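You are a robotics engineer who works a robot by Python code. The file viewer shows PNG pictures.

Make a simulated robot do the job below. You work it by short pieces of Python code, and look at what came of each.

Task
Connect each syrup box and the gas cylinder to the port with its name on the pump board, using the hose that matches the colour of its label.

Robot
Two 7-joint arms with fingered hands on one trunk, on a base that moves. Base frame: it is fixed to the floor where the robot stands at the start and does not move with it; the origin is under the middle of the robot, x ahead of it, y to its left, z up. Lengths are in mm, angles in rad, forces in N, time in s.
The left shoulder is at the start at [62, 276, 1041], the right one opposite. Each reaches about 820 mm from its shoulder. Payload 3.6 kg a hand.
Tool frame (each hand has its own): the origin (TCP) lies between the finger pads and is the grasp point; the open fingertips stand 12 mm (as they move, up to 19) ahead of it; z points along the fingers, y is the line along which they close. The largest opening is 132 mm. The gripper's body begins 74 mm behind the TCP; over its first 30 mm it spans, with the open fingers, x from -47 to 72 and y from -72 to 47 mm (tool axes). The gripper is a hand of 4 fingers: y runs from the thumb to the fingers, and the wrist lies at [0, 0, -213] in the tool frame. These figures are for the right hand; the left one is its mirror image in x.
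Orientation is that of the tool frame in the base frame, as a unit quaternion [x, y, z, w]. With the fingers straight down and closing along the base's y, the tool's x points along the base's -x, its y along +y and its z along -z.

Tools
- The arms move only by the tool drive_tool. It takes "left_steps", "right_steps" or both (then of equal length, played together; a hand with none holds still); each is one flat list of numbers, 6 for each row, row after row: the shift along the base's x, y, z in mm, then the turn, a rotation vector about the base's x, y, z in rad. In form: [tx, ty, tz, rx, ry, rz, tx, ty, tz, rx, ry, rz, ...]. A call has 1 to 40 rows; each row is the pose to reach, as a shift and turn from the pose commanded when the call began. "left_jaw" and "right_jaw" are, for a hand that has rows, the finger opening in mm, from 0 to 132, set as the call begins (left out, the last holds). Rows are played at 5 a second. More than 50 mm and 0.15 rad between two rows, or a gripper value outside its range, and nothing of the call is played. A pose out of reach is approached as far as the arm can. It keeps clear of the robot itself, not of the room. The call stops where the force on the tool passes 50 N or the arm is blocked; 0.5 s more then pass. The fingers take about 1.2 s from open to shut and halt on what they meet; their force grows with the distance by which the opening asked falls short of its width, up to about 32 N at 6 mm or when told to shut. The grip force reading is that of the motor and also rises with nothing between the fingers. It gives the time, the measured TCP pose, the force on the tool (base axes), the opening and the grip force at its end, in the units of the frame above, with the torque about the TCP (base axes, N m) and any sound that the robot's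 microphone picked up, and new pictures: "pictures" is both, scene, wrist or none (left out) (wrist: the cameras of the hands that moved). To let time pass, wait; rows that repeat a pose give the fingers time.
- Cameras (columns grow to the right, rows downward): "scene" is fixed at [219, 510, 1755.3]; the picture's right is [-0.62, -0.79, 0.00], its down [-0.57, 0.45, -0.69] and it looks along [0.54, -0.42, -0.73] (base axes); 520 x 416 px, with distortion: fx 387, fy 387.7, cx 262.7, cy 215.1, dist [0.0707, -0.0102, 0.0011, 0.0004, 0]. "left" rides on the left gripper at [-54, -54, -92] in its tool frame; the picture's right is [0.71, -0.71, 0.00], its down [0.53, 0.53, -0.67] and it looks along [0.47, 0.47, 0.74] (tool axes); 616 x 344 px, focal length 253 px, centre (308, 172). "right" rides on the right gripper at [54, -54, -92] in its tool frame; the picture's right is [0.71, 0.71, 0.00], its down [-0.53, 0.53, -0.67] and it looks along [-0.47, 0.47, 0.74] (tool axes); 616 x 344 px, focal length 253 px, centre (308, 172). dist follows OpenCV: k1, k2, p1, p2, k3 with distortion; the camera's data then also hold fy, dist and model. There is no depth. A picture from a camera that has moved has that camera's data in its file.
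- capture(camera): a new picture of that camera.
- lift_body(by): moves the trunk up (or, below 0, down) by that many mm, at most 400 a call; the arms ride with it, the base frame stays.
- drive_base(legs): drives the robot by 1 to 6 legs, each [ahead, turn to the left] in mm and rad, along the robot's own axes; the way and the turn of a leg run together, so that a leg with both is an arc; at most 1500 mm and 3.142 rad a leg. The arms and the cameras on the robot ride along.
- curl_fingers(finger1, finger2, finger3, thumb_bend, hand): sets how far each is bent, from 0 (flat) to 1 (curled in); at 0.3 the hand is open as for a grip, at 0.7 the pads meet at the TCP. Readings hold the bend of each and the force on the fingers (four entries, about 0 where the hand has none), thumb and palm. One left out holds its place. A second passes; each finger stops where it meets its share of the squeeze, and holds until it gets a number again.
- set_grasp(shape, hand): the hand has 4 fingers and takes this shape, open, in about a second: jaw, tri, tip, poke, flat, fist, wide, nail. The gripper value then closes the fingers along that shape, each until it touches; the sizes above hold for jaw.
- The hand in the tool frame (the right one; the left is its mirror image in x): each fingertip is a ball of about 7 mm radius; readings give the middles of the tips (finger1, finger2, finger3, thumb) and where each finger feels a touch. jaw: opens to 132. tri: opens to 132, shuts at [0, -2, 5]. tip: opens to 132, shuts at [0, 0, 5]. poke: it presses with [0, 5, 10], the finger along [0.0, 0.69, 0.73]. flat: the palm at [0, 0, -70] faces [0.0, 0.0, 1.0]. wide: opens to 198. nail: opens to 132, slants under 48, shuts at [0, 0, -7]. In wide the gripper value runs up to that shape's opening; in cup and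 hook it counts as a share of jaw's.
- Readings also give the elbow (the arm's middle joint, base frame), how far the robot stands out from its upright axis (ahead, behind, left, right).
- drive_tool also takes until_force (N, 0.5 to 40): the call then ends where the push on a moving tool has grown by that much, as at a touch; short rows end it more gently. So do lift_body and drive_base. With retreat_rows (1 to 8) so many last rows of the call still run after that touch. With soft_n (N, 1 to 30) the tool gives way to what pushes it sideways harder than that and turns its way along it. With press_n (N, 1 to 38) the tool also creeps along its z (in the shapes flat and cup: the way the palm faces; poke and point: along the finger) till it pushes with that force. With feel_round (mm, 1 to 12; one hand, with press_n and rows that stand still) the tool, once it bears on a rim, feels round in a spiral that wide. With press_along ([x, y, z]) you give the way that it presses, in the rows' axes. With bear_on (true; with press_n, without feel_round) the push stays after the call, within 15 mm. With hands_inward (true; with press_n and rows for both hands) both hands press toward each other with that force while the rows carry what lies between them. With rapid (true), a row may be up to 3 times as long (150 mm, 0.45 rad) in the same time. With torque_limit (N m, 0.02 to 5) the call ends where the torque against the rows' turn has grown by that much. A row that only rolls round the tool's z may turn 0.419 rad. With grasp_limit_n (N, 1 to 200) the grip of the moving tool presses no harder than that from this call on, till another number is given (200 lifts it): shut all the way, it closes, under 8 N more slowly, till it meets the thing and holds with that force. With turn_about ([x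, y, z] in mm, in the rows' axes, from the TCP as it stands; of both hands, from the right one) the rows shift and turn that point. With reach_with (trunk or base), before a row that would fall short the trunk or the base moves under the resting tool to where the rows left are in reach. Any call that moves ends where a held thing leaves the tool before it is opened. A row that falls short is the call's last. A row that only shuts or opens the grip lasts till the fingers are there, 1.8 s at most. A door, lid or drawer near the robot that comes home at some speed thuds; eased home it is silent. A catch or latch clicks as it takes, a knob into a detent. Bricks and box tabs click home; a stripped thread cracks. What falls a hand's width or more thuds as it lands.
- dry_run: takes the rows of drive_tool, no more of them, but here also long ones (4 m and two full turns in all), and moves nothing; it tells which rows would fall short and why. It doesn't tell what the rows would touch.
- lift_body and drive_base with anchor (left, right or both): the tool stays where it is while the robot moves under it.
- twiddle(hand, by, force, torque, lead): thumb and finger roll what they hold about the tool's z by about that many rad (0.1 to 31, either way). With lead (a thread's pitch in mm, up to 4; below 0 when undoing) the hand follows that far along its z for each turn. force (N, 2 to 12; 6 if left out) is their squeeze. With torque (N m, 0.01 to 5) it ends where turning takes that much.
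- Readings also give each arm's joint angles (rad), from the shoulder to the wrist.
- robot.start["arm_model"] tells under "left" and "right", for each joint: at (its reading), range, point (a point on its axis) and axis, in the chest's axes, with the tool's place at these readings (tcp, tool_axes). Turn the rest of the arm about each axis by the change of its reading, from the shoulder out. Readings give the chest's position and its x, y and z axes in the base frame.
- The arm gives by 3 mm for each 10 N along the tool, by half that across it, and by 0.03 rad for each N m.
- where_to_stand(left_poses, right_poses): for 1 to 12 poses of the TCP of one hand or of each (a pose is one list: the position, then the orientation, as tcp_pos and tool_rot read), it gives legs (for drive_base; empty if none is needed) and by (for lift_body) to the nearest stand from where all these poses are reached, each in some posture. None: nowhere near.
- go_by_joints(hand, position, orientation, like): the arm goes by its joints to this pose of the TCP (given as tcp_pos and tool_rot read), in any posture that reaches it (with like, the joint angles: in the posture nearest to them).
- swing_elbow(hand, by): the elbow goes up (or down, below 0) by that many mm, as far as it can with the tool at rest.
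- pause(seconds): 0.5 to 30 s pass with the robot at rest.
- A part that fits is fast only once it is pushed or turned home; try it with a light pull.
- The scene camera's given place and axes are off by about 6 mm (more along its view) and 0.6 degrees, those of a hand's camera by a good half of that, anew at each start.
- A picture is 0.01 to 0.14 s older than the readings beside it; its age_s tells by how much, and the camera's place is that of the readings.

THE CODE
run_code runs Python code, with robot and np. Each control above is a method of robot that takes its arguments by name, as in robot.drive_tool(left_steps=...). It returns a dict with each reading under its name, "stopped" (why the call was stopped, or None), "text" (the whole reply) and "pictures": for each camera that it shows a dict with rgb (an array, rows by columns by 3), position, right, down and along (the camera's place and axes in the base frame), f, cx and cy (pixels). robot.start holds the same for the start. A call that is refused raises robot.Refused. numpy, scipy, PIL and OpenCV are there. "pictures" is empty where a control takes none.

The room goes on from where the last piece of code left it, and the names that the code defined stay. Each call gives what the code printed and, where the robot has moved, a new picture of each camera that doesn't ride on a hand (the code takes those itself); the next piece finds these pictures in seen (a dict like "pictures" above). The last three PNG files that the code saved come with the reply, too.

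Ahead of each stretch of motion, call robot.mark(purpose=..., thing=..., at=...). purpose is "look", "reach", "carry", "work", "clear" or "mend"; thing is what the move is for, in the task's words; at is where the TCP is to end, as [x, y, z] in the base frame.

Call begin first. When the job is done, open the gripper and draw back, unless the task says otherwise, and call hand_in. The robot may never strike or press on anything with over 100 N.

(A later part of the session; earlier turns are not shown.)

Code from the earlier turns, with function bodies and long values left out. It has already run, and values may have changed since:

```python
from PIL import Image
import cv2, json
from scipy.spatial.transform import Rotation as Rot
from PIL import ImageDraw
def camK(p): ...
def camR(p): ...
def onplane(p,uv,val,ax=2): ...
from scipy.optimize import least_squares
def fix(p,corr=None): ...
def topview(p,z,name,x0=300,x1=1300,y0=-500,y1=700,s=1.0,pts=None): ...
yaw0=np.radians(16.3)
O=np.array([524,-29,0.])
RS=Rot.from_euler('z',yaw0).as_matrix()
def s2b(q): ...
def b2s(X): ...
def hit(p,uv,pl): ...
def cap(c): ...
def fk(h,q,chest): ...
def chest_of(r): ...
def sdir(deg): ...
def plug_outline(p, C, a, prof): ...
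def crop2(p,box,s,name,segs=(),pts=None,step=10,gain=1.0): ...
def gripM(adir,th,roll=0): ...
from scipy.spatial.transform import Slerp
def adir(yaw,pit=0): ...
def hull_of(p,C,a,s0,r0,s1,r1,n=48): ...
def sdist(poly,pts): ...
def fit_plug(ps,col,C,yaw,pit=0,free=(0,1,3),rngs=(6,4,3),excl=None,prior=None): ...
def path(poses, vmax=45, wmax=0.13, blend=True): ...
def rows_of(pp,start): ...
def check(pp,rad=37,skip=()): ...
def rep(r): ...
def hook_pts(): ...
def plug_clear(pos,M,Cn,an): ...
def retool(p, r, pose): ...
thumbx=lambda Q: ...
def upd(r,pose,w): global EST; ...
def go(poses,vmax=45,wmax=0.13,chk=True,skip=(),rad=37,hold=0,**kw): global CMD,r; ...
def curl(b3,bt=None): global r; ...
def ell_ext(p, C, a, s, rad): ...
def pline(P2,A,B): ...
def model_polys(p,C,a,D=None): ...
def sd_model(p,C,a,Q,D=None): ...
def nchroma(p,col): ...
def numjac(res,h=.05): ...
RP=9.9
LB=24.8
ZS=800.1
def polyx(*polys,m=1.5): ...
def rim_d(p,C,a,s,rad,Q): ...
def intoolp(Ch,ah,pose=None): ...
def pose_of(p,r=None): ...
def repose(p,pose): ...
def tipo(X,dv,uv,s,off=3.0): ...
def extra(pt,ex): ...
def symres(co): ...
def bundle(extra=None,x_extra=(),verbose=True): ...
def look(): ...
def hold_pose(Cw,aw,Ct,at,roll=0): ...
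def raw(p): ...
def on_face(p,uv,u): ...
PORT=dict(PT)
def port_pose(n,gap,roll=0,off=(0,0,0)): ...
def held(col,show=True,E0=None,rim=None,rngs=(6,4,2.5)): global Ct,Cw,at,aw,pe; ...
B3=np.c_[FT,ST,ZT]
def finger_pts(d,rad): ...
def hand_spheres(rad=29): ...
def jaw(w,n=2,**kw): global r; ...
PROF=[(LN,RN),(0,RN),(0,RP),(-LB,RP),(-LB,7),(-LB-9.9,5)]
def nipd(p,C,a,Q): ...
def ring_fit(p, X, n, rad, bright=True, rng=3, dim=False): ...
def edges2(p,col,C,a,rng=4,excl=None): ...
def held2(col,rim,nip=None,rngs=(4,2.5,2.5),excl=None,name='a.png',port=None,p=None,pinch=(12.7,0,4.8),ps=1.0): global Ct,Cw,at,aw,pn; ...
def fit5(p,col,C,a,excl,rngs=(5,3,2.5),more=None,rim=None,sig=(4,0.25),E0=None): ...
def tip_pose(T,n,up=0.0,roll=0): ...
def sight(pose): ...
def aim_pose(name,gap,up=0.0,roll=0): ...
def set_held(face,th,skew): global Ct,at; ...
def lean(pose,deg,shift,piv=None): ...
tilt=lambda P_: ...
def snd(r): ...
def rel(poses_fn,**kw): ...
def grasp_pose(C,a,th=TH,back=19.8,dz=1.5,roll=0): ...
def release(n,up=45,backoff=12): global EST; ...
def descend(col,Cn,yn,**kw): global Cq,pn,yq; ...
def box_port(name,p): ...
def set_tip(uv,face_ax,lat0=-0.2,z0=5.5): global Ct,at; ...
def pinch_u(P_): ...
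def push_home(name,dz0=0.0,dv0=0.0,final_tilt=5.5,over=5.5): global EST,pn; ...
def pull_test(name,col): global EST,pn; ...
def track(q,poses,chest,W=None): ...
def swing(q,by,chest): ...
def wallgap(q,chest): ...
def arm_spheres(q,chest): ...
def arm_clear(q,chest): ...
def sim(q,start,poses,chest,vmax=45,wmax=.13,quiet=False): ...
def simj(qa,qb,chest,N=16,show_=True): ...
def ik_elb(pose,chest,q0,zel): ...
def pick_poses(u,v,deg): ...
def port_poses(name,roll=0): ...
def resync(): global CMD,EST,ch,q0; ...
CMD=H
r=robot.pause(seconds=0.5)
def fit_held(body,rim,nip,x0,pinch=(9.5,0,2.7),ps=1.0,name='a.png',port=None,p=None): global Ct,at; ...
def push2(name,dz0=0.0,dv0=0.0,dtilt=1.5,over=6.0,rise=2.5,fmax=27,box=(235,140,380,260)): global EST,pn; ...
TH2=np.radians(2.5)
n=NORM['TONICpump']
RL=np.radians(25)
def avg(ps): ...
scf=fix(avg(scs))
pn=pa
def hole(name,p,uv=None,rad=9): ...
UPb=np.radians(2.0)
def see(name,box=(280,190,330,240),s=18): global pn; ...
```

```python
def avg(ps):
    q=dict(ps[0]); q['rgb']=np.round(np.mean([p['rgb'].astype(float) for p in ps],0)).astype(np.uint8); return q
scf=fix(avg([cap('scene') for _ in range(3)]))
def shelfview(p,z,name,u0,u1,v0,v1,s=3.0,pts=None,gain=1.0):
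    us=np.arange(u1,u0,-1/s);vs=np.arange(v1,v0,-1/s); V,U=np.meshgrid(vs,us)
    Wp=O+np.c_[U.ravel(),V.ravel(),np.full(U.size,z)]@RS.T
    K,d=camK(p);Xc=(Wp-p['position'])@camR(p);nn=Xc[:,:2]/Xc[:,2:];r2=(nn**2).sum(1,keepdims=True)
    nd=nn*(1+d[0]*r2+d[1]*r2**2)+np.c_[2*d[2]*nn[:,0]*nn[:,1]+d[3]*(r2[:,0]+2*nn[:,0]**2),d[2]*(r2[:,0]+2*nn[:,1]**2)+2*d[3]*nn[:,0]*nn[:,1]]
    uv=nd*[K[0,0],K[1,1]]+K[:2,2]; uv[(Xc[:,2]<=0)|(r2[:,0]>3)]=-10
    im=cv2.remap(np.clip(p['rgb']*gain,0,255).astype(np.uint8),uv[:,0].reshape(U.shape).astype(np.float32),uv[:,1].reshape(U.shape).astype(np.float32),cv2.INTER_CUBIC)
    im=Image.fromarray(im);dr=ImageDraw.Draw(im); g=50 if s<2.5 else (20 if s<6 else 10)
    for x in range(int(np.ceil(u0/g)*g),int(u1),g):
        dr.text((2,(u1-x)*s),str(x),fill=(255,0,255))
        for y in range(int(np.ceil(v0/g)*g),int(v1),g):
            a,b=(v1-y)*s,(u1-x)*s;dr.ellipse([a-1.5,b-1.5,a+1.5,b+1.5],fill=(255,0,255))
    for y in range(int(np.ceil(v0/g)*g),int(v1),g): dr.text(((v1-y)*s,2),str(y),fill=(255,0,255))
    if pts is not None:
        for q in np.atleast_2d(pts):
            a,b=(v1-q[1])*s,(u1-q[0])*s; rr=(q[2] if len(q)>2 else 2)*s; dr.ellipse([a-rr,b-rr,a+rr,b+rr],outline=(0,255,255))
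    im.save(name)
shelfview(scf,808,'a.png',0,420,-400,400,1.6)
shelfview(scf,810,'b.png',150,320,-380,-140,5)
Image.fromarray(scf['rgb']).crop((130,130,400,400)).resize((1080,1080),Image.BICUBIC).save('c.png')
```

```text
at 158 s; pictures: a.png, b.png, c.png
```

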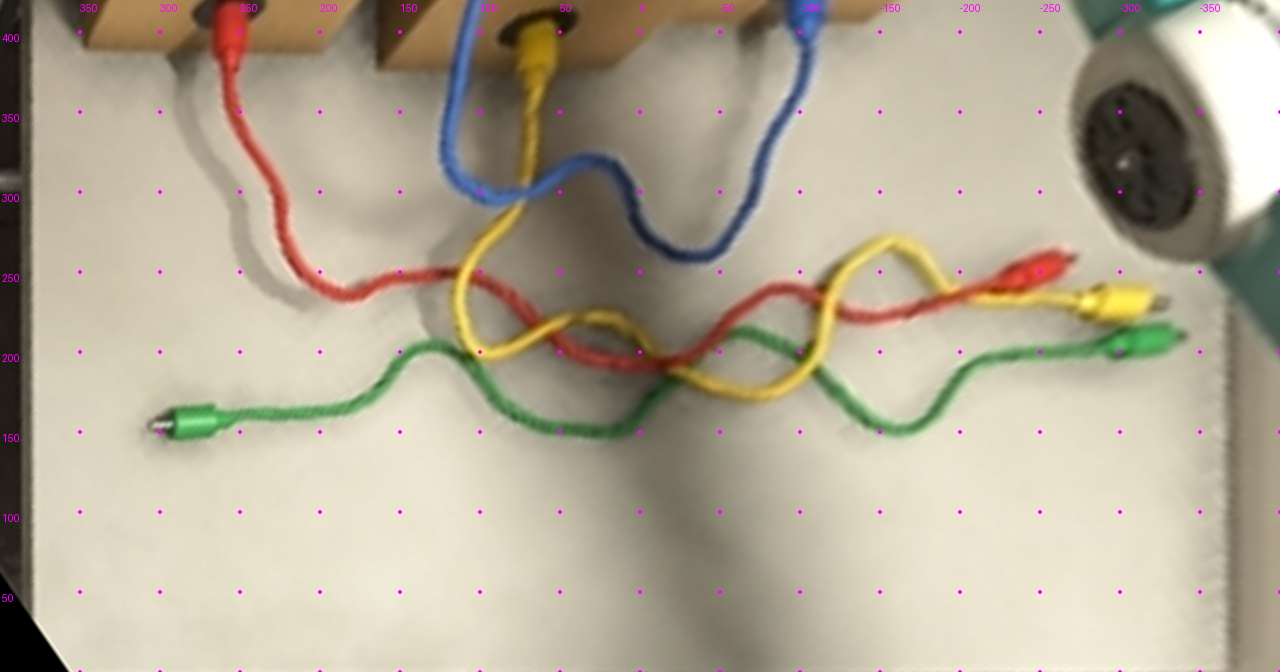

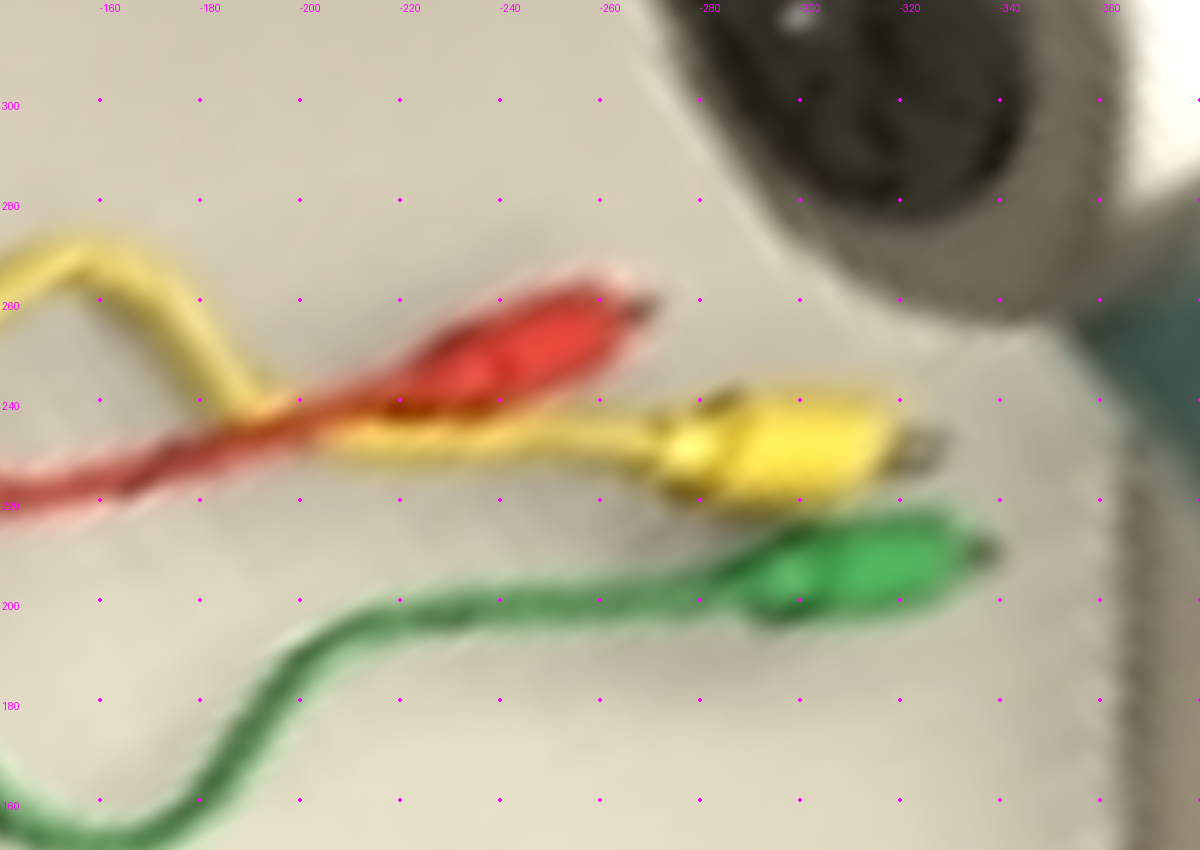

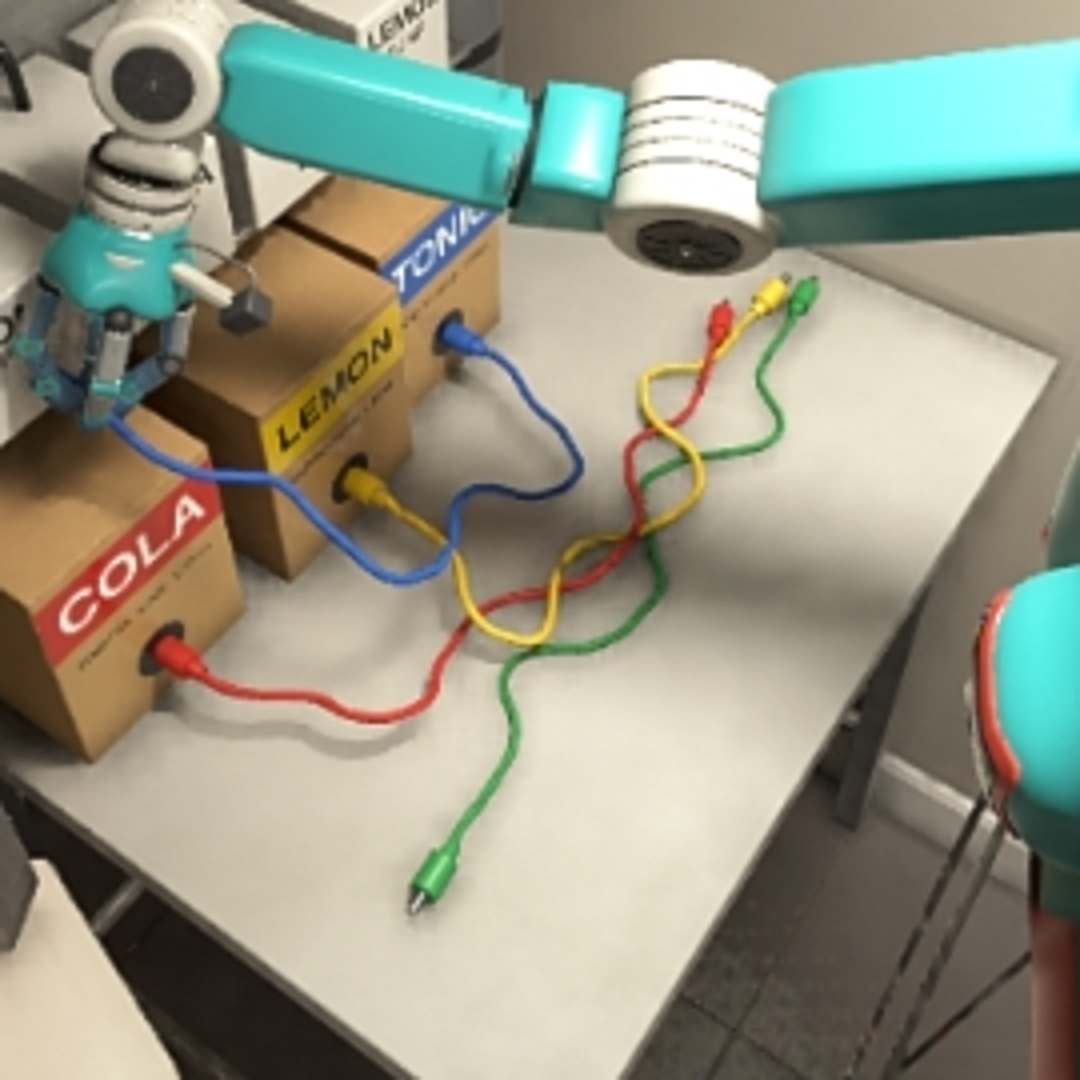

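```python
ch=chest_of(r); q0=np.array(r['right_joint angles'])
FP={}
for col,(u,v,d) in dict(yellow=(230,-313,-91),green=(209,-326,-82),red=(256,-260,-72)).items():
    C_,y_,_,E=fit_plug([scf],col,s2b([u,v,810]),yaw0+np.radians(d),rngs=(2.5,2)); FP[col]=(C_,y_); print(col,b2s(C_),np.degrees(y_-yaw0))
crop2(scf,(295,190,345,230),20,'a.png',sum([plug_outline(scf,C_,adir(y_),PROF) for C_,y_ in FP.values()],[]),gain=1.05)
M1=gripM(sdir(-90),TH2); S1=(s2b([195.5,-246,815.6]),M1); S1up=(S1[0]+[0,0,50],M1)
upv=-CMD[1][:,2]; A1=(CMD[0]-9*n+3*upv,CMD[1]); A2=(CMD[0]-25*n+45*upv,CMD[1])
sl=Slerp([0,1],Rot.from_matrix([A2[1],M1]))
W=[A1,A2,(s2b([300,130,1110]),sl(0.2).as_matrix()),(s2b([215,-90,1000]),sl(0.65).as_matrix()),S1up]
qq=sim(q0,CMD,W+[S1],ch); check(path([CMD]+W),37)
print(robot.dry_run(right_steps=rows_of(W+[S1],CMD))['text'][:300])
```

```text
fit yellow [ 831.643 -259.052  810.   ] yaw -73.1 pit 0.0 bias -0.17 n [67] rms 0.12
yellow [ 230.709 -307.15   810.   ] -89.37477059521468
fit green [ 814.51  -281.605  810.   ] yaw -66.3 pit 0.0 bias -0.40 n [67] rms 0.11
green [ 207.935 -323.988  810.   ] -82.57929121131814
fit red [ 839.651 -203.837  810.   ] yaw -54.1 pit 0.0 bias -0.38 n [67] rms 0.12
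red [ 253.893 -256.402  810.   ] -70.39786592550513
  rows 18 {} jmargin [1.03 0.69 2.24 0.44 2.06 0.   2.16] err 23.3 q end [-0.11  0.55  0.3   1.48  0.51 -1.55  0.8 ] elbow [ -92. -225. 1060.]
rows 17 {'shelf': (52.1, 'sph', 10, 'row', 16), 'pumps': (14.5, 'sph', 18, 'row', 0)}
every row is in reach
right fingertips at the last pose, as now bent (base frame): [[784.0, -202.0, 808.0], [790.0, -216.0, 814.0], [774.0, -220.0, 814.0], [771.0, -206.0, 810.0]]
at 158 s; pictures: scene, a.png
```

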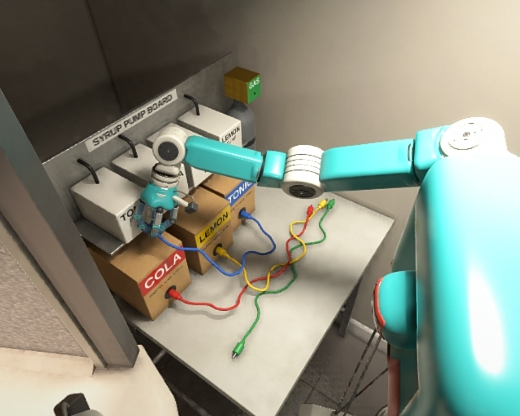

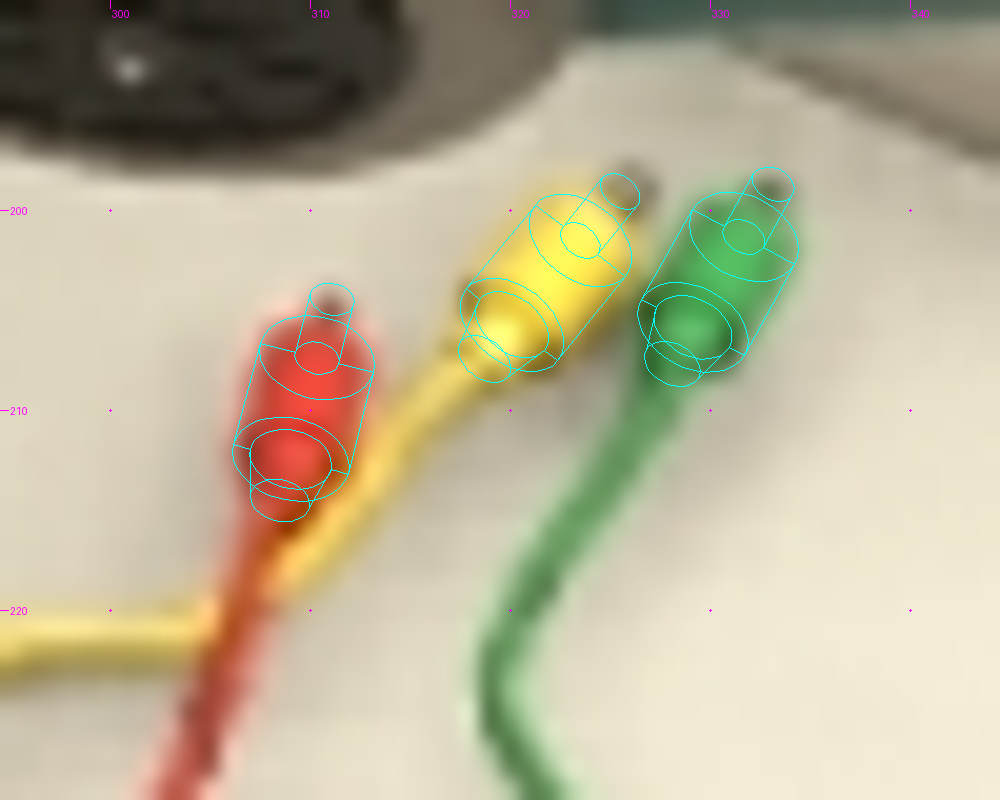

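```python
print([b2s(onplane(scf,(228,274),z)).round() for z in (850,900,950)],[b2s(onplane(scf,(200,250),z)).round() for z in (950,1000)])
for m1,m2 in [((330,130,1100),(270,-90,980)),((330,130,1090),(290,-70,990)),((320,120,1080),(280,-100,950))]:
    W=[A1,A2,(s2b(m1),sl(0.15).as_matrix()),(s2b(m2),sl(0.55).as_matrix()),S1up]
    qq=sim(q0,CMD,W+[S1],ch); check(path([CMD]+W),37)
```

```text
[array([297., 139., 850.]), array([272., 165., 900.]), array([248., 190., 950.])] [array([356., 173., 950.]), array([ 325.,  199., 1000.])]
  rows 19 {} jmargin [1.09 0.69 2.11 0.66 2.11 0.02 2.31] err 0.0 q end [-0.06  0.43  0.44  1.48  0.37 -1.61  0.67] elbow [ -90. -193. 1044.]
rows 18 {'shelf': (52.1, 'sph', 10, 'row', 17), 'pumps': (14.2, 'sph', 18, 'row', 0)}
  rows 18 {} jmargin [1.08 0.69 2.12 0.71 2.11 0.04 2.3 ] err 0.0 q end [-0.06  0.43  0.44  1.48  0.37 -1.6   0.68] elbow [ -90. -195. 1044.]
rows 17 {'shelf': (52.1, 'sph', 10, 'row', 16), 'lemon': (58.5, 'sph', 15, 'row', 7), 'pumps': (14.4, 'sph', 18, 'row', 0)}
  rows 19 {} jmargin [1.09 0.69 2.11 0.72 2.11 0.06 2.31] err 0.0 q end [-0.06  0.43  0.44  1.48  0.37 -1.6   0.68] elbow [ -90. -194. 1044.]
rows 18 {'shelf': (52.1, 'sph', 10, 'row', 17), 'lemon': (52.5, 'sph', 15, 'row', 8), 'pumps': (14.5, 'sph', 18, 'row', 0)}
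at 158 s; pictures: none, as the robot has not moved
```

```python
EST=CMD
robot.mark(purpose="clear",thing="the seated blue plug",at=[float(v) for v in A2[0]])
jaw(32,2)
robot.mark(purpose="reach",thing="green hose lying against the yellow plug",at=[float(v) for v in S1[0]])
go([A1,A2],vmax=22,chk=False,right_jaw=44) if False else None
go(W,vmax=40,wmax=0.13,right_jaw=44)
pn=look()
for col in FP:
    C_,y_,_,E=fit_plug([pn],col,*FP[col],rngs=(6,4,3,2)); FP[col]=(C_,y_); print(col,b2s(C_),np.degrees(y_-yaw0))
crop2(pn,(170,60,420,250),5,'a.png',sum([plug_outline(pn,C_,adir(y_),PROF) for C_,y_ in FP.values()],[]),gain=1.3)
shelfview(pn,805,'b.png',150,300,-350,-170,6,gain=1.3,pts=[(216,-266.5,7),(216,-225.5,7),(175,-266.5,7),(175,-225.5,7)])
```

```text
t 160.0 stop None tcp [ 854.   325.5 1066.9] err [2.966 0.489 0.021] [ 0.067 -0.134 -0.295] F [-0.5, 0.5, 1.3] elbow [ 151.   24. 1217.] q [1.08, 0.274, -0.113, 0.799, 0.731, -1.525, -0.241]
  tips [[22.6, 0.2, 5.0], [0.5, 22.7, 4.3], [-27.2, 0.0, 6.3], [-0.4, -23.5, 5.1]] ff [0.0, 0.0, 0.0, 0.0, 0.1, 0.0] bend [0.6, 0.6, 0.58, 0.6]
  width 33.2 grasp 0.1 touch None
rows 19 {'shelf': (52.1, 'sph', 10, 'row', 18), 'lemon': (51.4, 'sph', 15, 'row', 8), 'pumps': (13.4, 'sph', 18, 'row', 0)}
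t 164.4 stop None tcp [ 777.1 -209.9  866.1] err [-3.586  0.342  0.5  ] [-0.06  -0.095 -0.216] F [-0.8, -0.8, -0.5] elbow [ -94. -278. 1098.] q [-0.173, 0.75, 0.185, 1.637, 0.724, -1.59, 0.997]
  tips [[29.1, -0.5, 4.8], [-0.5, 29.2, 4.9], [-28.6, -0.2, 5.7], [0.1, -29.0, 5.4]] ff [0.1, 0.0, 0.0, 0.0, 0.0, 0.1] bend [0.57, 0.57, 0.57, 0.57]
fit yellow [ 833.156 -258.946  810.   ] yaw -76.1 pit 0.0 bias -0.39 n [49] rms 0.26
yellow [ 232.192 -307.473  810.   ] -92.3685042676606
fit green [ 817.434 -280.401  810.   ] yaw -66.5 pit 0.0 bias -0.41 n [46] rms 0.18
green [ 211.08  -323.653  810.   ] -82.78253863661097
fit red [ 841.672 -203.878  810.   ] yaw -54.5 pit 0.0 bias -0.15 n [25] rms 0.35
red [ 255.82  -257.009  810.   ] -70.75479115663549
at 164 s; pictures: scene, a.png, b.png
```

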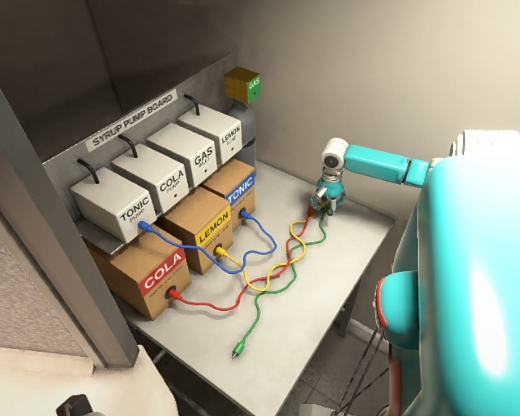

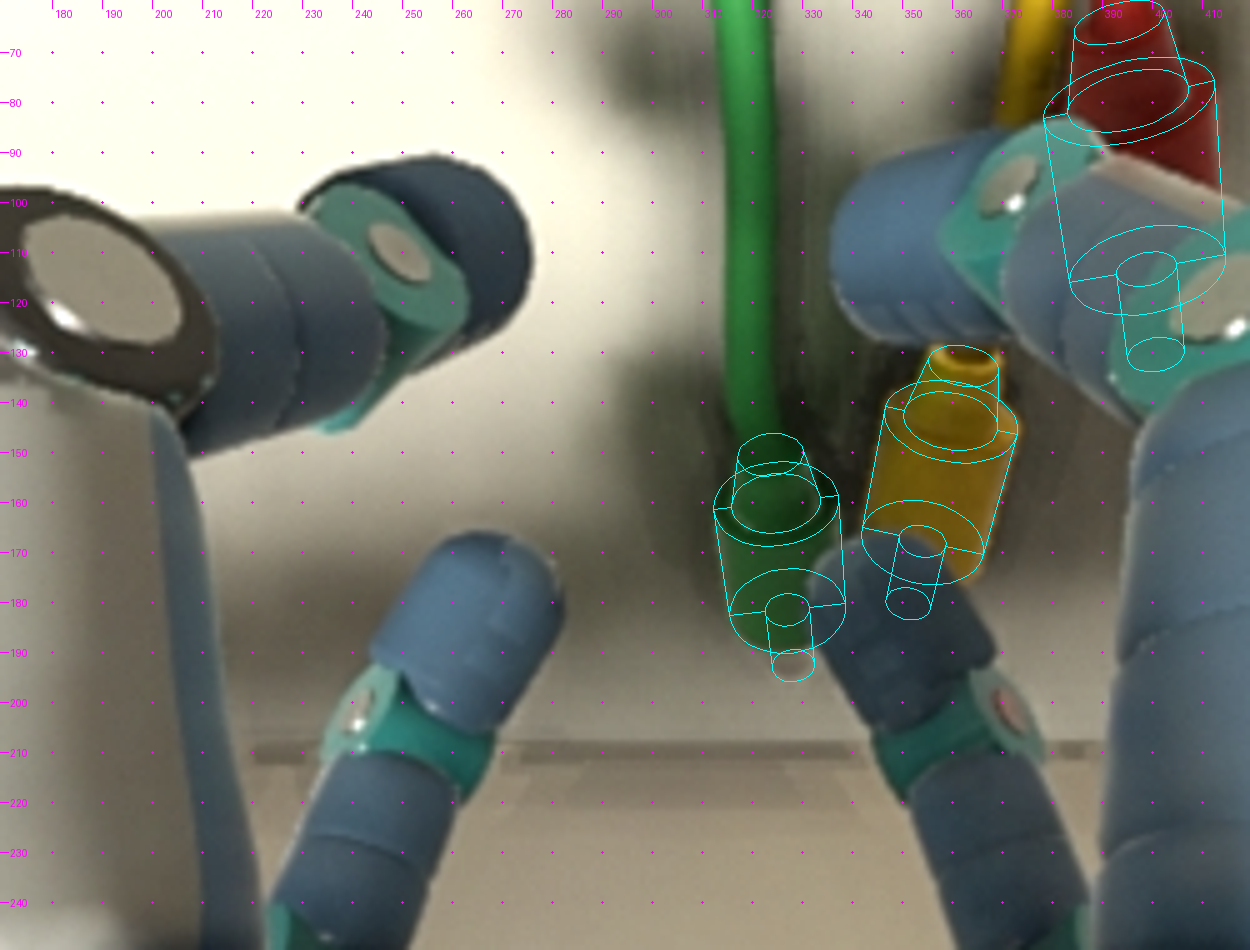

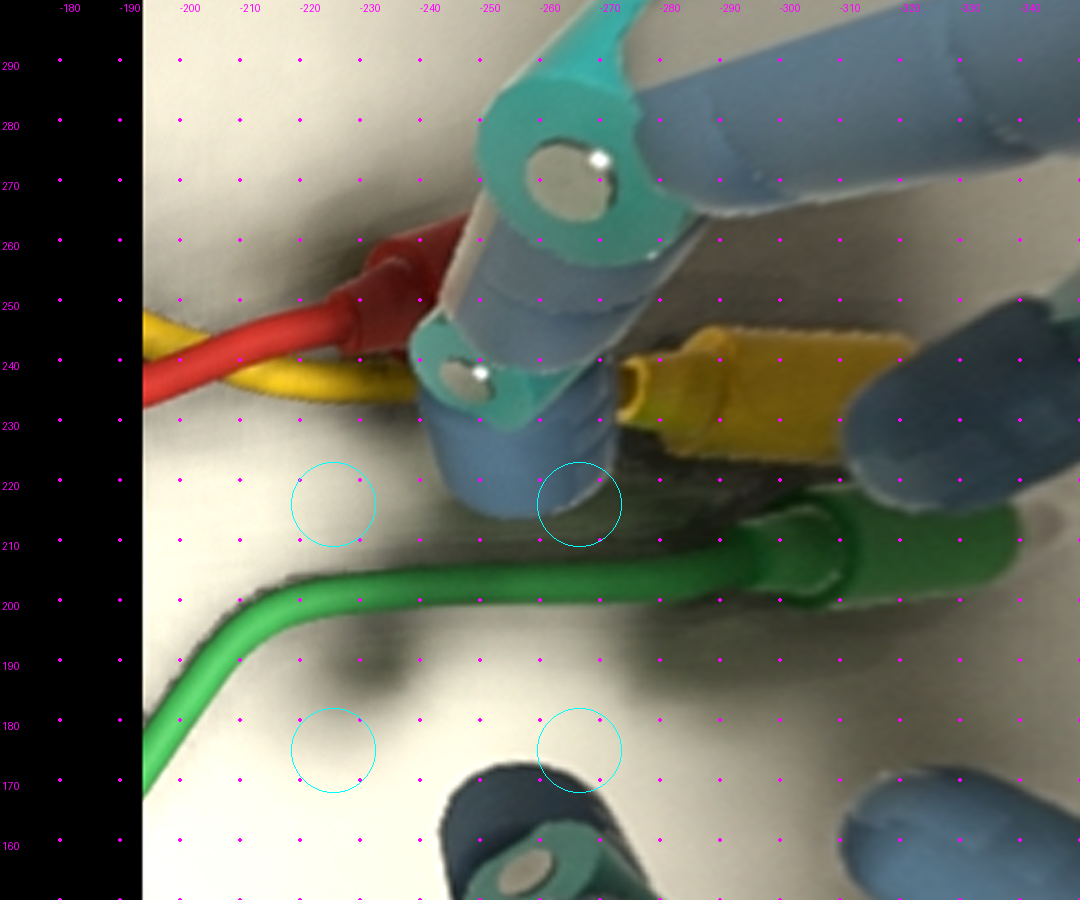

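```python
ch=chest_of(r); q0=np.array(r['right_joint angles'])
S1=(s2b([197,-250,815.6]),M1); S2=(s2b([166,-250,815.6]),M1)
Cy,yy=FP['yellow']; Gy=grasp_pose(Cy,adir(yy),th=TH2,dz=0.3); Ga=(Gy[0]+27*adir(yy),Gy[1])
W=[(S1[0]+[0,0,18],M1),S1,S2,(S2[0]+[0,0,26]+8*RS[:,0],M1),(Ga[0]+[0,0,28],Ga[1]),Ga,Gy]
a_,b_=port_poses('LEMONpump')
for by in (0,-40):
    qs=swing(q0,by,ch) if by else q0; print(by,b2s(fk('right',qs,ch)[2][3]).round(),wallgap(qs,ch))
    qq=sim(qs,EST,W,ch); sim(qq,Gy,[(Gy[0]+[0,0,50],Gy[1]),(s2b([290,-190,980]),Slerp([0,1],Rot.from_matrix([Gy[1],a_[1]]))(0.5).as_matrix()),a_,b_],ch)
check(path([EST]+W),37)
P_=b2s(fk('right',q0,ch)[2]); ax=np.cross(P_[3]-P_[1],P_[5]-P_[3]); ax/=np.linalg.norm(ax); print('elbow axis',ax,'extent',58*abs(ax[1])+41*np.sqrt(1-ax[1]**2))
```

```text
0 [ -94. -275. 1099.] 32.60510440241063
  rows 8 {'wall': (36, 2, 3)} jmargin [0.96 1.11 2.38 0.96 2.13 0.48 2.04] err 0.0 q end [-0.    0.73  0.13  1.25  0.69 -1.42  0.87] elbow [ -48. -252. 1094.]
  rows 18 {'wall': (30, 2, 6)} jmargin [1.12 1.16 2.23 0.92 1.85 0.2  2.09] err 0.0 q end [ 0.84  0.91 -0.34  1.01  0.95 -1.72 -0.49] elbow [ 138. -180. 1232.]
-40 [ -96. -223. 1059.] 82.42886335784203
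  rows 8 {'wall': (37, 6, 5)} jmargin [1.01 0.89 2.15 0.95 2.37 0.35 2.24] err 0.0 q end [ 0.04  0.56  0.38  1.25  0.46 -1.52  0.71] elbow [ -49. -213. 1066.]
  rows 18 {} jmargin [1.18 0.97 2.17 0.92 2.02 0.08 2.27] err 0.0 q end [ 0.81  0.82 -0.16  1.01  0.78 -1.79 -0.55] elbow [ 138. -165. 1216.]
rows 8 {'shelf': (1.4, 'sph', 10, 'row', 7), 'wall': (36.9, 'sph', 5, 'row', 5)}
elbow axis [ 0.143 -0.705  0.694] extent 69.97510305833207
at 164 s; pictures: none, as the robot has not moved
```

```python
robot.mark(purpose="work",thing="draw the green hose away from the yellow plug",at=[float(v) for v in S2[0]])
go([(S1[0]+[0,0,18],M1),S1,(S1[0]-4*RS[:,0],M1),S2],vmax=10,rad=29,until_force=3,chk=False); print(r.get('right_touch'))
if not r['stopped']:
    robot.mark(purpose="reach",thing="free end of the yellow hose",at=[float(v) for v in Gy[0]])
    go([(S2[0]+[0,0,26]+6*RS[:,0],M1),(Ga[0]+[0,0,32]-15*adir(yy),Ga[1])],vmax=22,chk=False,right_jaw=38)
pn=look()
Cy,yy,_,E=fit_plug([pn],'yellow',*FP['yellow'],rngs=(5,3,2)); print(b2s(Cy),np.degrees(yy-yaw0))
Image.fromarray(pn['rgb']).resize((1232,688),Image.BICUBIC).save('a.png')
shelfview(pn,809,'b.png',150,300,-350,-200,6,gain=1.3)
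scf=fix(avg([cap('scene') for _ in range(2)])); shelfview(scf,810,'c.png',130,320,-380,-140,5)
```

```text
t 167.9 stop None tcp [ 752.8 -223.4  816.1] err [-0.694 -1.039  0.5  ] [-0.06  -0.093 -0.118] F [0.1, -0.2, 0.4] elbow [-116. -268. 1088.] q [-0.229, 0.691, 0.152, 1.571, 0.674, -1.456, 0.955]
  tips [[29.1, -0.5, 4.8], [-0.5, 29.2, 4.9], [-28.6, -0.2, 5.7], [0.1, -29.0, 5.4]] ff [0.1, 0.0, 0.1, 0.0, 0.1, 0.0] bend [0.57, 0.56, 0.57, 0.57]
None
t 169.9 stop None tcp [ 827.7 -235.9  848.6] err [ 0.519 -1.044  1.638] [ 0.038  0.173 -0.014] F [-0.2, -0.5, 0.2] elbow [ -53. -266. 1106.] q [-0.03, 0.78, 0.178, 1.332, 0.733, -1.501, 0.876]
  tips [[24.8, 0.0, 4.2], [0.1, 24.4, 5.3], [-25.1, 0.4, 4.5], [0.1, -26.7, 4.0]] ff [0.0, 0.0, 0.0, 0.0, 0.1, 0.0] bend [0.59, 0.59, 0.59, 0.59]
fit yellow [ 830.014 -261.858  810.   ] yaw -79.4 pit 0.0 bias -0.34 n [64] rms 0.24
[ 228.359 -309.387  810.   ] -95.72478798032142
at 170 s; pictures: scene, a.png, b.png, c.png
```

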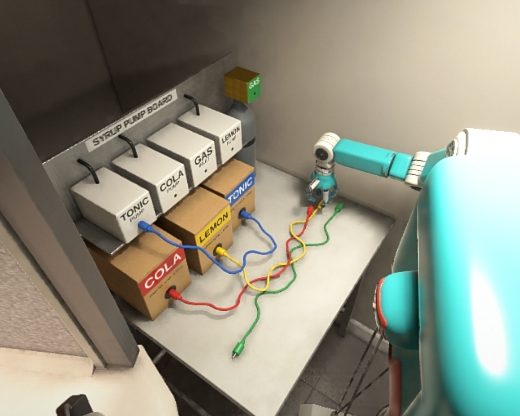

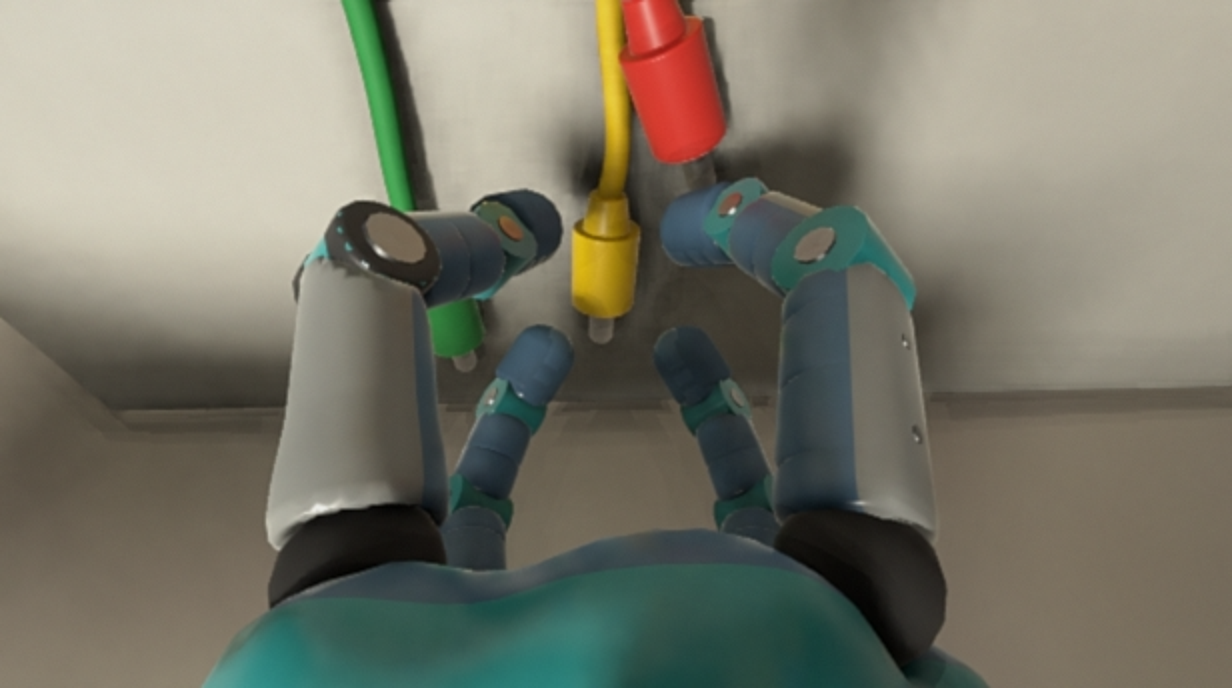

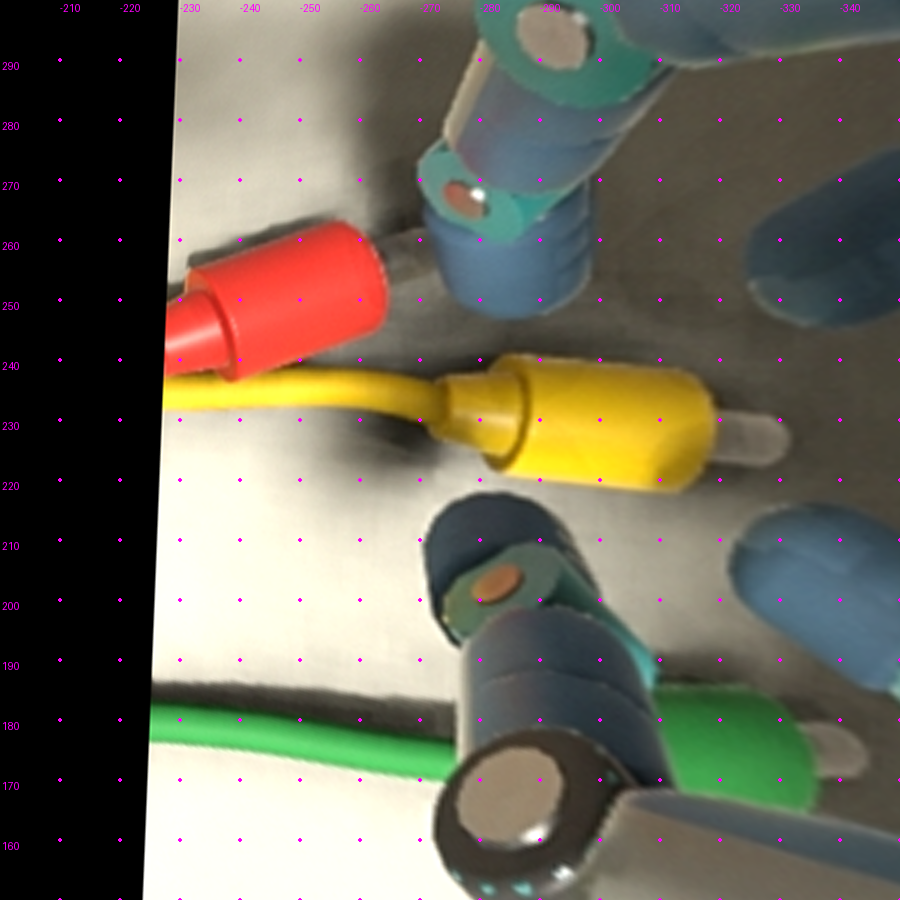

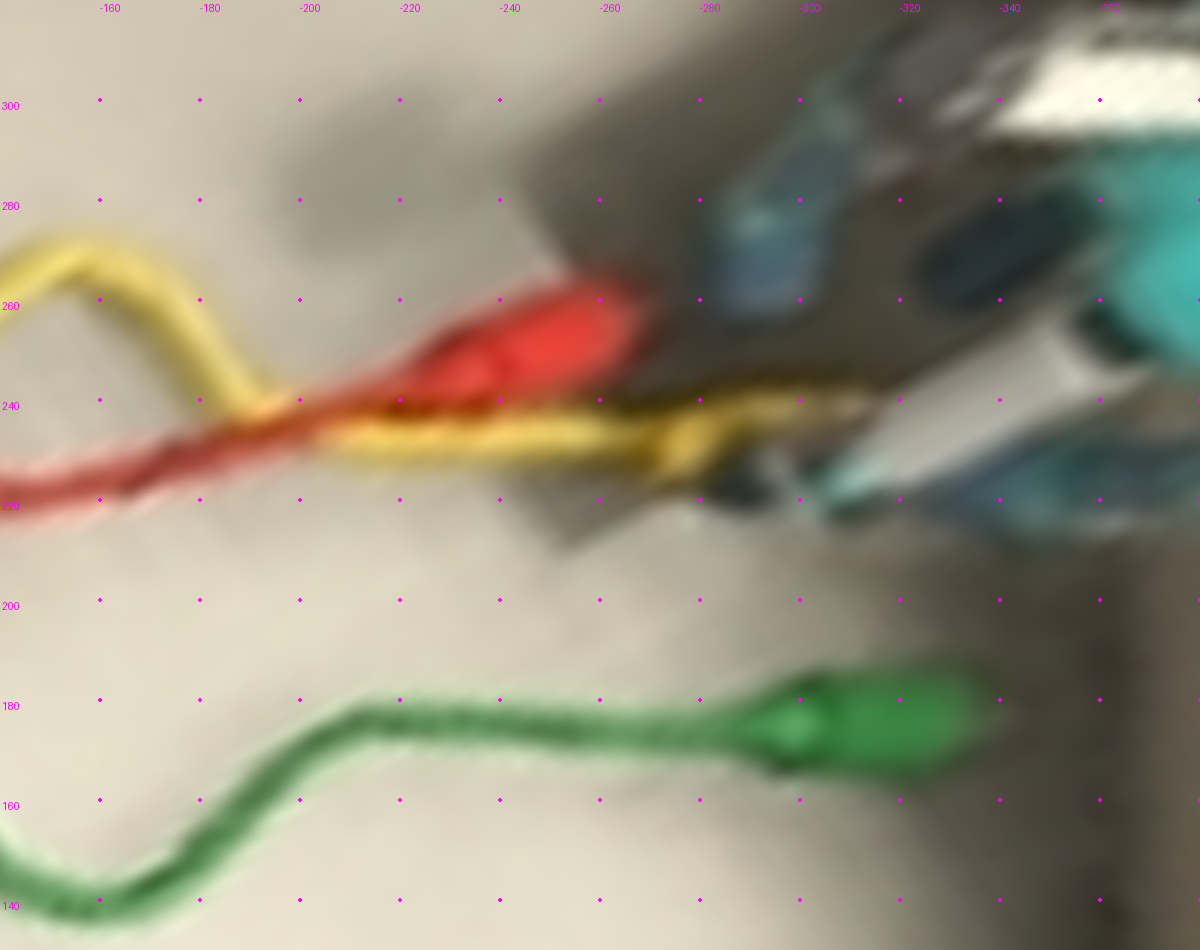

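```python
ay=adir(yy); Gy=grasp_pose(Cy,ay,th=TH2,dz=0.4,back=19.5); Ga=(Gy[0]+27*ay,Gy[1])
print(b2s(Ga[0]),[b2s(Ga[0]+Ga[1]@np.array(t)).round(1) for t in r['right_fingertips']])
go([(Ga[0]+[0,0,17],Ga[1]),Ga,(Ga[0]-5*ay,Ga[1]),Gy],vmax=8,rad=27,until_force=3,chk=False); print(r.get('right_touch'))
pn=look(); Cq,yq,_,E=fit_plug([pn],'yellow',Cy,yy,rngs=(5,3,2))
print('face in tool',(Cq-EST[0])@EST[1]@B3,'yaw err %.1f'%np.degrees(yq-yy),'meas-EST',pn['meas'][0]-EST[0])
crop2(pn,(200,30,420,250),5,'a.png',plug_outline(pn,Cq,adir(yq),PROF),gain=1.3)
```

```text
[ 229.308 -299.915  815.062] [array([ 248.5, -284.4,  810.1]), array([ 244.8, -319. ,  810.5]), array([ 210.1, -316.3,  811.4]), array([ 212.5, -279.4,  810.2])]
t 172.9 stop None tcp [ 822.9 -227.   815. ] err [-0.412 -1.041 -0.062] [-0.35  -0.111  0.119] F [-0.2, -1.0, 0.9] elbow [ -49. -254. 1093.] q [-0.005, 0.723, 0.148, 1.257, 0.674, -1.431, 0.918]
  tips [[25.9, -0.3, 5.3], [0.1, 24.4, 5.3], [-25.1, 0.4, 4.5], [0.1, -26.7, 4.0]] ff [0.5, 0.2, 0.1, 0.0, 0.1, 0.0] bend [0.59, 0.59, 0.59, 0.59]
[[40.0, -7.3, -5.2], None, None, None]
fit yellow [ 831.32  -257.362  810.   ] yaw -76.6 pit 0.0 bias -0.09 n [64] rms 0.41
face in tool [31.941 -2.187  6.483] yaw err 2.8 meas-EST [-0.156 -0.841  0.062]
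at 173 s; pictures: scene, a.png
```

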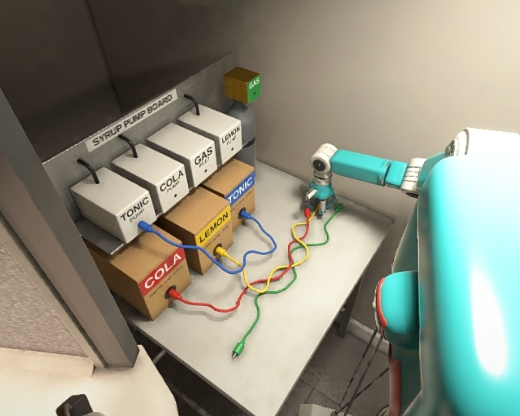

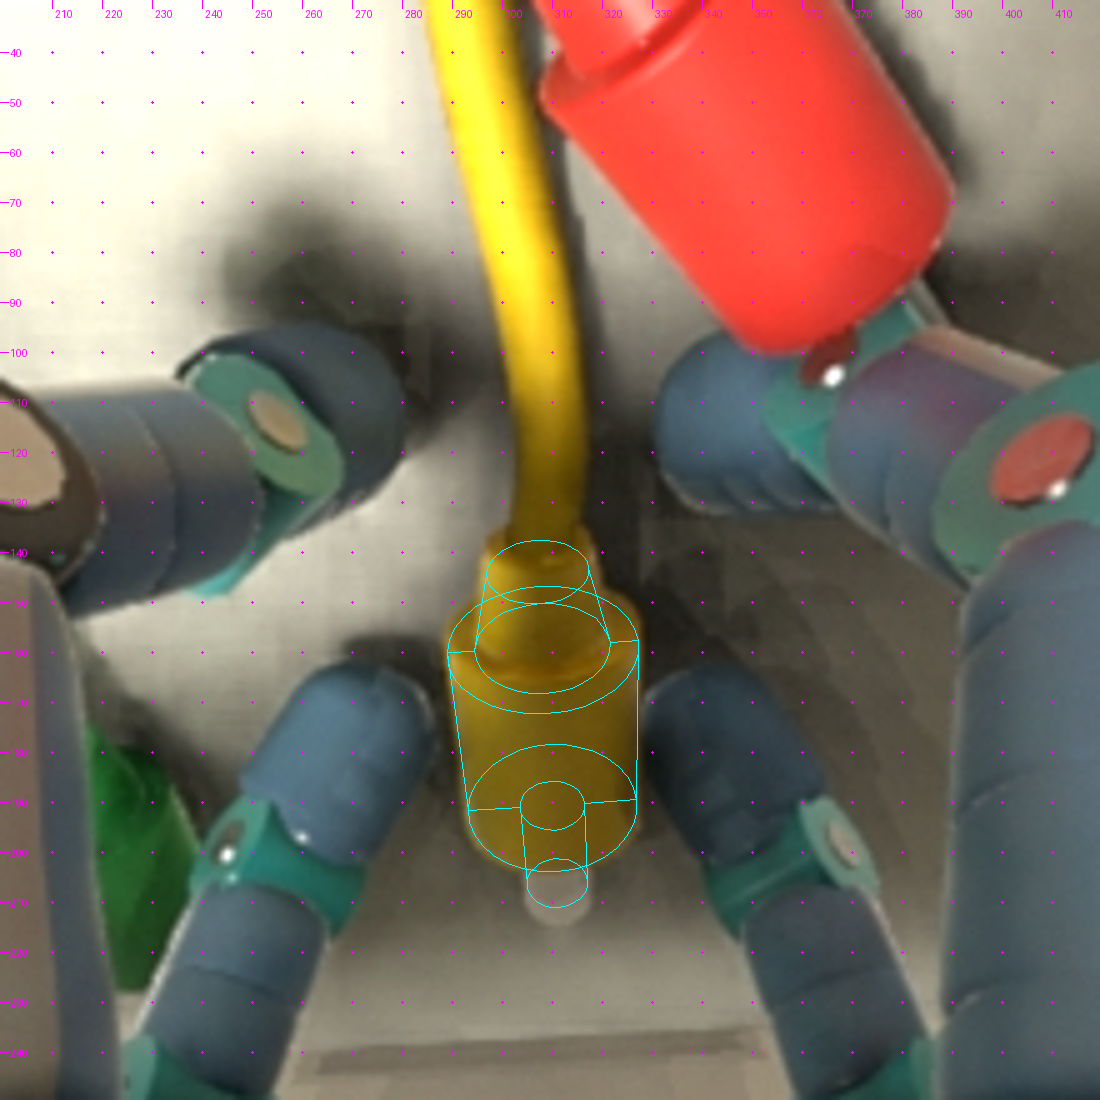

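```python
pn=avg([look() for _ in range(2)]); q=dict(pn); q['rgb']=255*(pn['rgb']/255)**0.6
crop2(q,(275,125,340,225),10,'a.png',step=5)
```

```text
at 173 s; pictures: a.png
```

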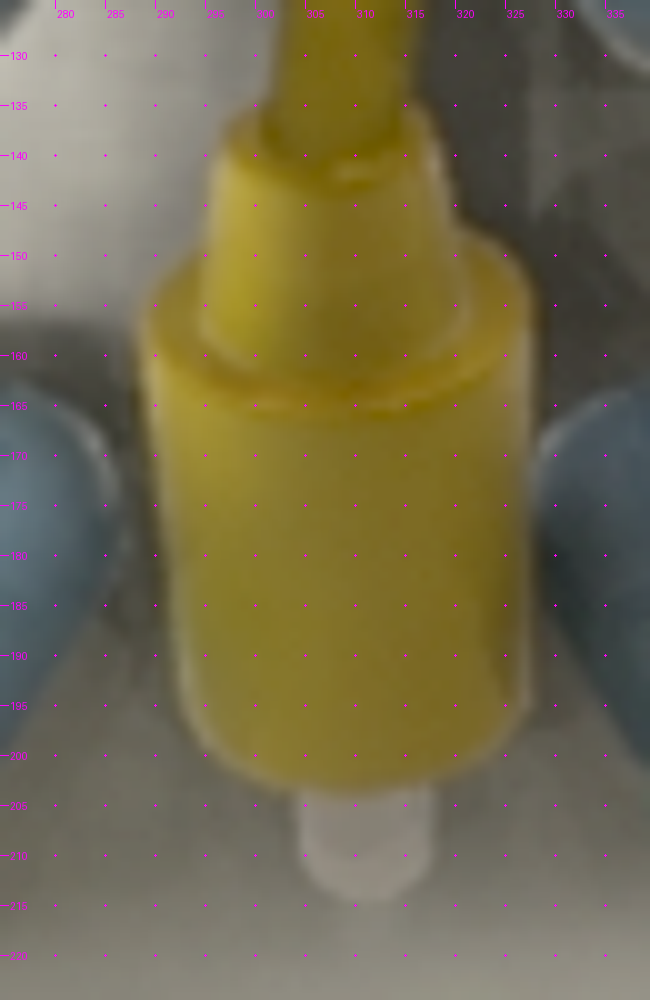

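```python
def fit_lying(p,body,rim,nip,C,yaw,pit=0.1):
    def res(x):
        a_=adir(x[3],x[4]); C_=x[:3]; low=min(C_[2],(C_-LB*a_)[2])-RP*np.cos(x[4])
        return np.concatenate([sdist(hull_of(p,C_,a_,0,RP,-LB,RP,96),np.array(body,float))-x[5],rim_d(p,C_,a_,-LB,RP,np.array(rim,float)),nipd(p,C_,a_,nip)-x[5],[(low-ZS)/0.7*.4,x[5]*.5]])
    sc_=np.array([1,1,1,.03,.03,.5]); x0=np.r_[C,yaw,pit,0]; f=lambda y:res(x0+y*sc_)
    s=least_squares(f,np.zeros(6),jac=numjac(f)); x=x0+s.x*sc_
    print('face',b2s(x[:3]),'yaw %.1f pitch %.1f'%(np.degrees(x[3]-yaw0),np.degrees(x[4])),'res',s.fun.round(1)); return x[:3],x[3],x[4]
body=[(310,203.7),(303,202.9),(317,202.7),(296,199.5),(324,198.7),(292.6,192),(327.5,192),(290.5,175),(288.8,158),(327.8,158),(327.7,170),(323,148.5),(292.5,151)]
Cq,yq,pq=fit_lying(pn,body,[(308,166.6),(298,165),(318,164.8)],[(311,214.6),(304.4,207),(317.8,207),(306,212.7),(316,212.5)],Cq+[0,0,2],yq)
print('in tool',(Cq-EST[0])@EST[1]@B3,(Cq-20*adir(yq,pq)-EST[0])@EST[1]@B3)
crop2(q,(275,125,340,225),10,'a.png',plug_outline(pn,Cq,adir(yq,pq),PROF),step=5)
```

```text
face [ 231.143 -303.317  812.68 ] yaw -93.0 pitch 7.6 res [-0.2 -0.1 -0.   0.1 -0.2  0.  -0.1  0.3  0.2  0.1  0.  -0.1 -0.6  0.   0.3  0.   0.1  0.1  0.4 -0.  -0.2 -0.3  0.1]
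in tool [29.926 -2.245  3.711] [10.024 -1.322  5.462]
at 173 s; pictures: a.png
```

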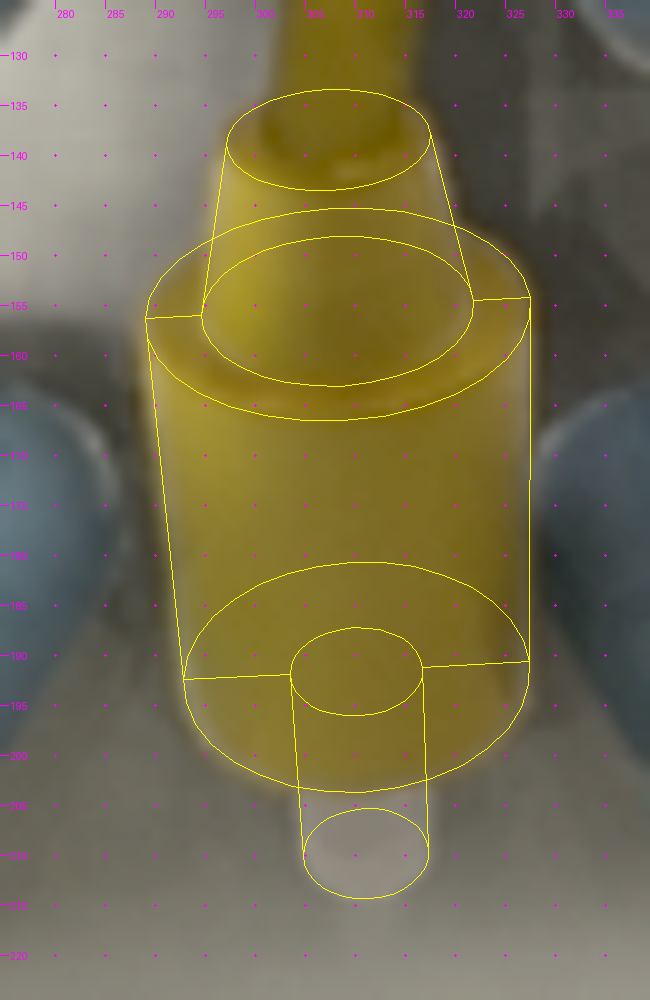

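```python
C0=Cq.copy(); C0[2]=810
Gy=grasp_pose(C0,adir(yq),th=np.radians(4),dz=0.8,back=20.0); print((Gy[0]-EST[0])@RS)
go([Gy],vmax=3,wmax=0.03,until_force=3,chk=False,right_jaw=43); print(r.get('right_touch'))
pn=avg([look() for _ in range(2)]); q=dict(pn); q['rgb']=255*(pn['rgb']/255)**0.6
crop2(q,(265,85,350,225),7,'a.png',plug_outline(pn,Cq,adir(yq,pq),PROF),step=5); print('in tool',(Cq-EST[0])@EST[1]@B3)
```

```text
[ 1.214  6.948 -0.038]
t 174.3 stop None tcp [ 822.8 -217.7  815.4] err [0.334 1.406 0.385] [0.074 0.24  0.198] F [-0.8, -0.4, 0.2] elbow [ -48. -253. 1091.] q [0.003, 0.721, 0.12, 1.274, 0.656, -1.438, 0.908]
  tips [[28.1, -0.6, 4.8], [0.2, 27.4, 5.2], [-28.1, -0.5, 5.1], [-0.1, -27.7, 5.0]] ff [0.7, 0.0, 0.1, 0.0, 0.0, 0.0] bend [0.57, 0.57, 0.57, 0.57]
[[43.3, -6.3, -5.3], None, None, None]
in tool [37.073  0.115  4.979]
at 174 s; pictures: scene, a.png
```

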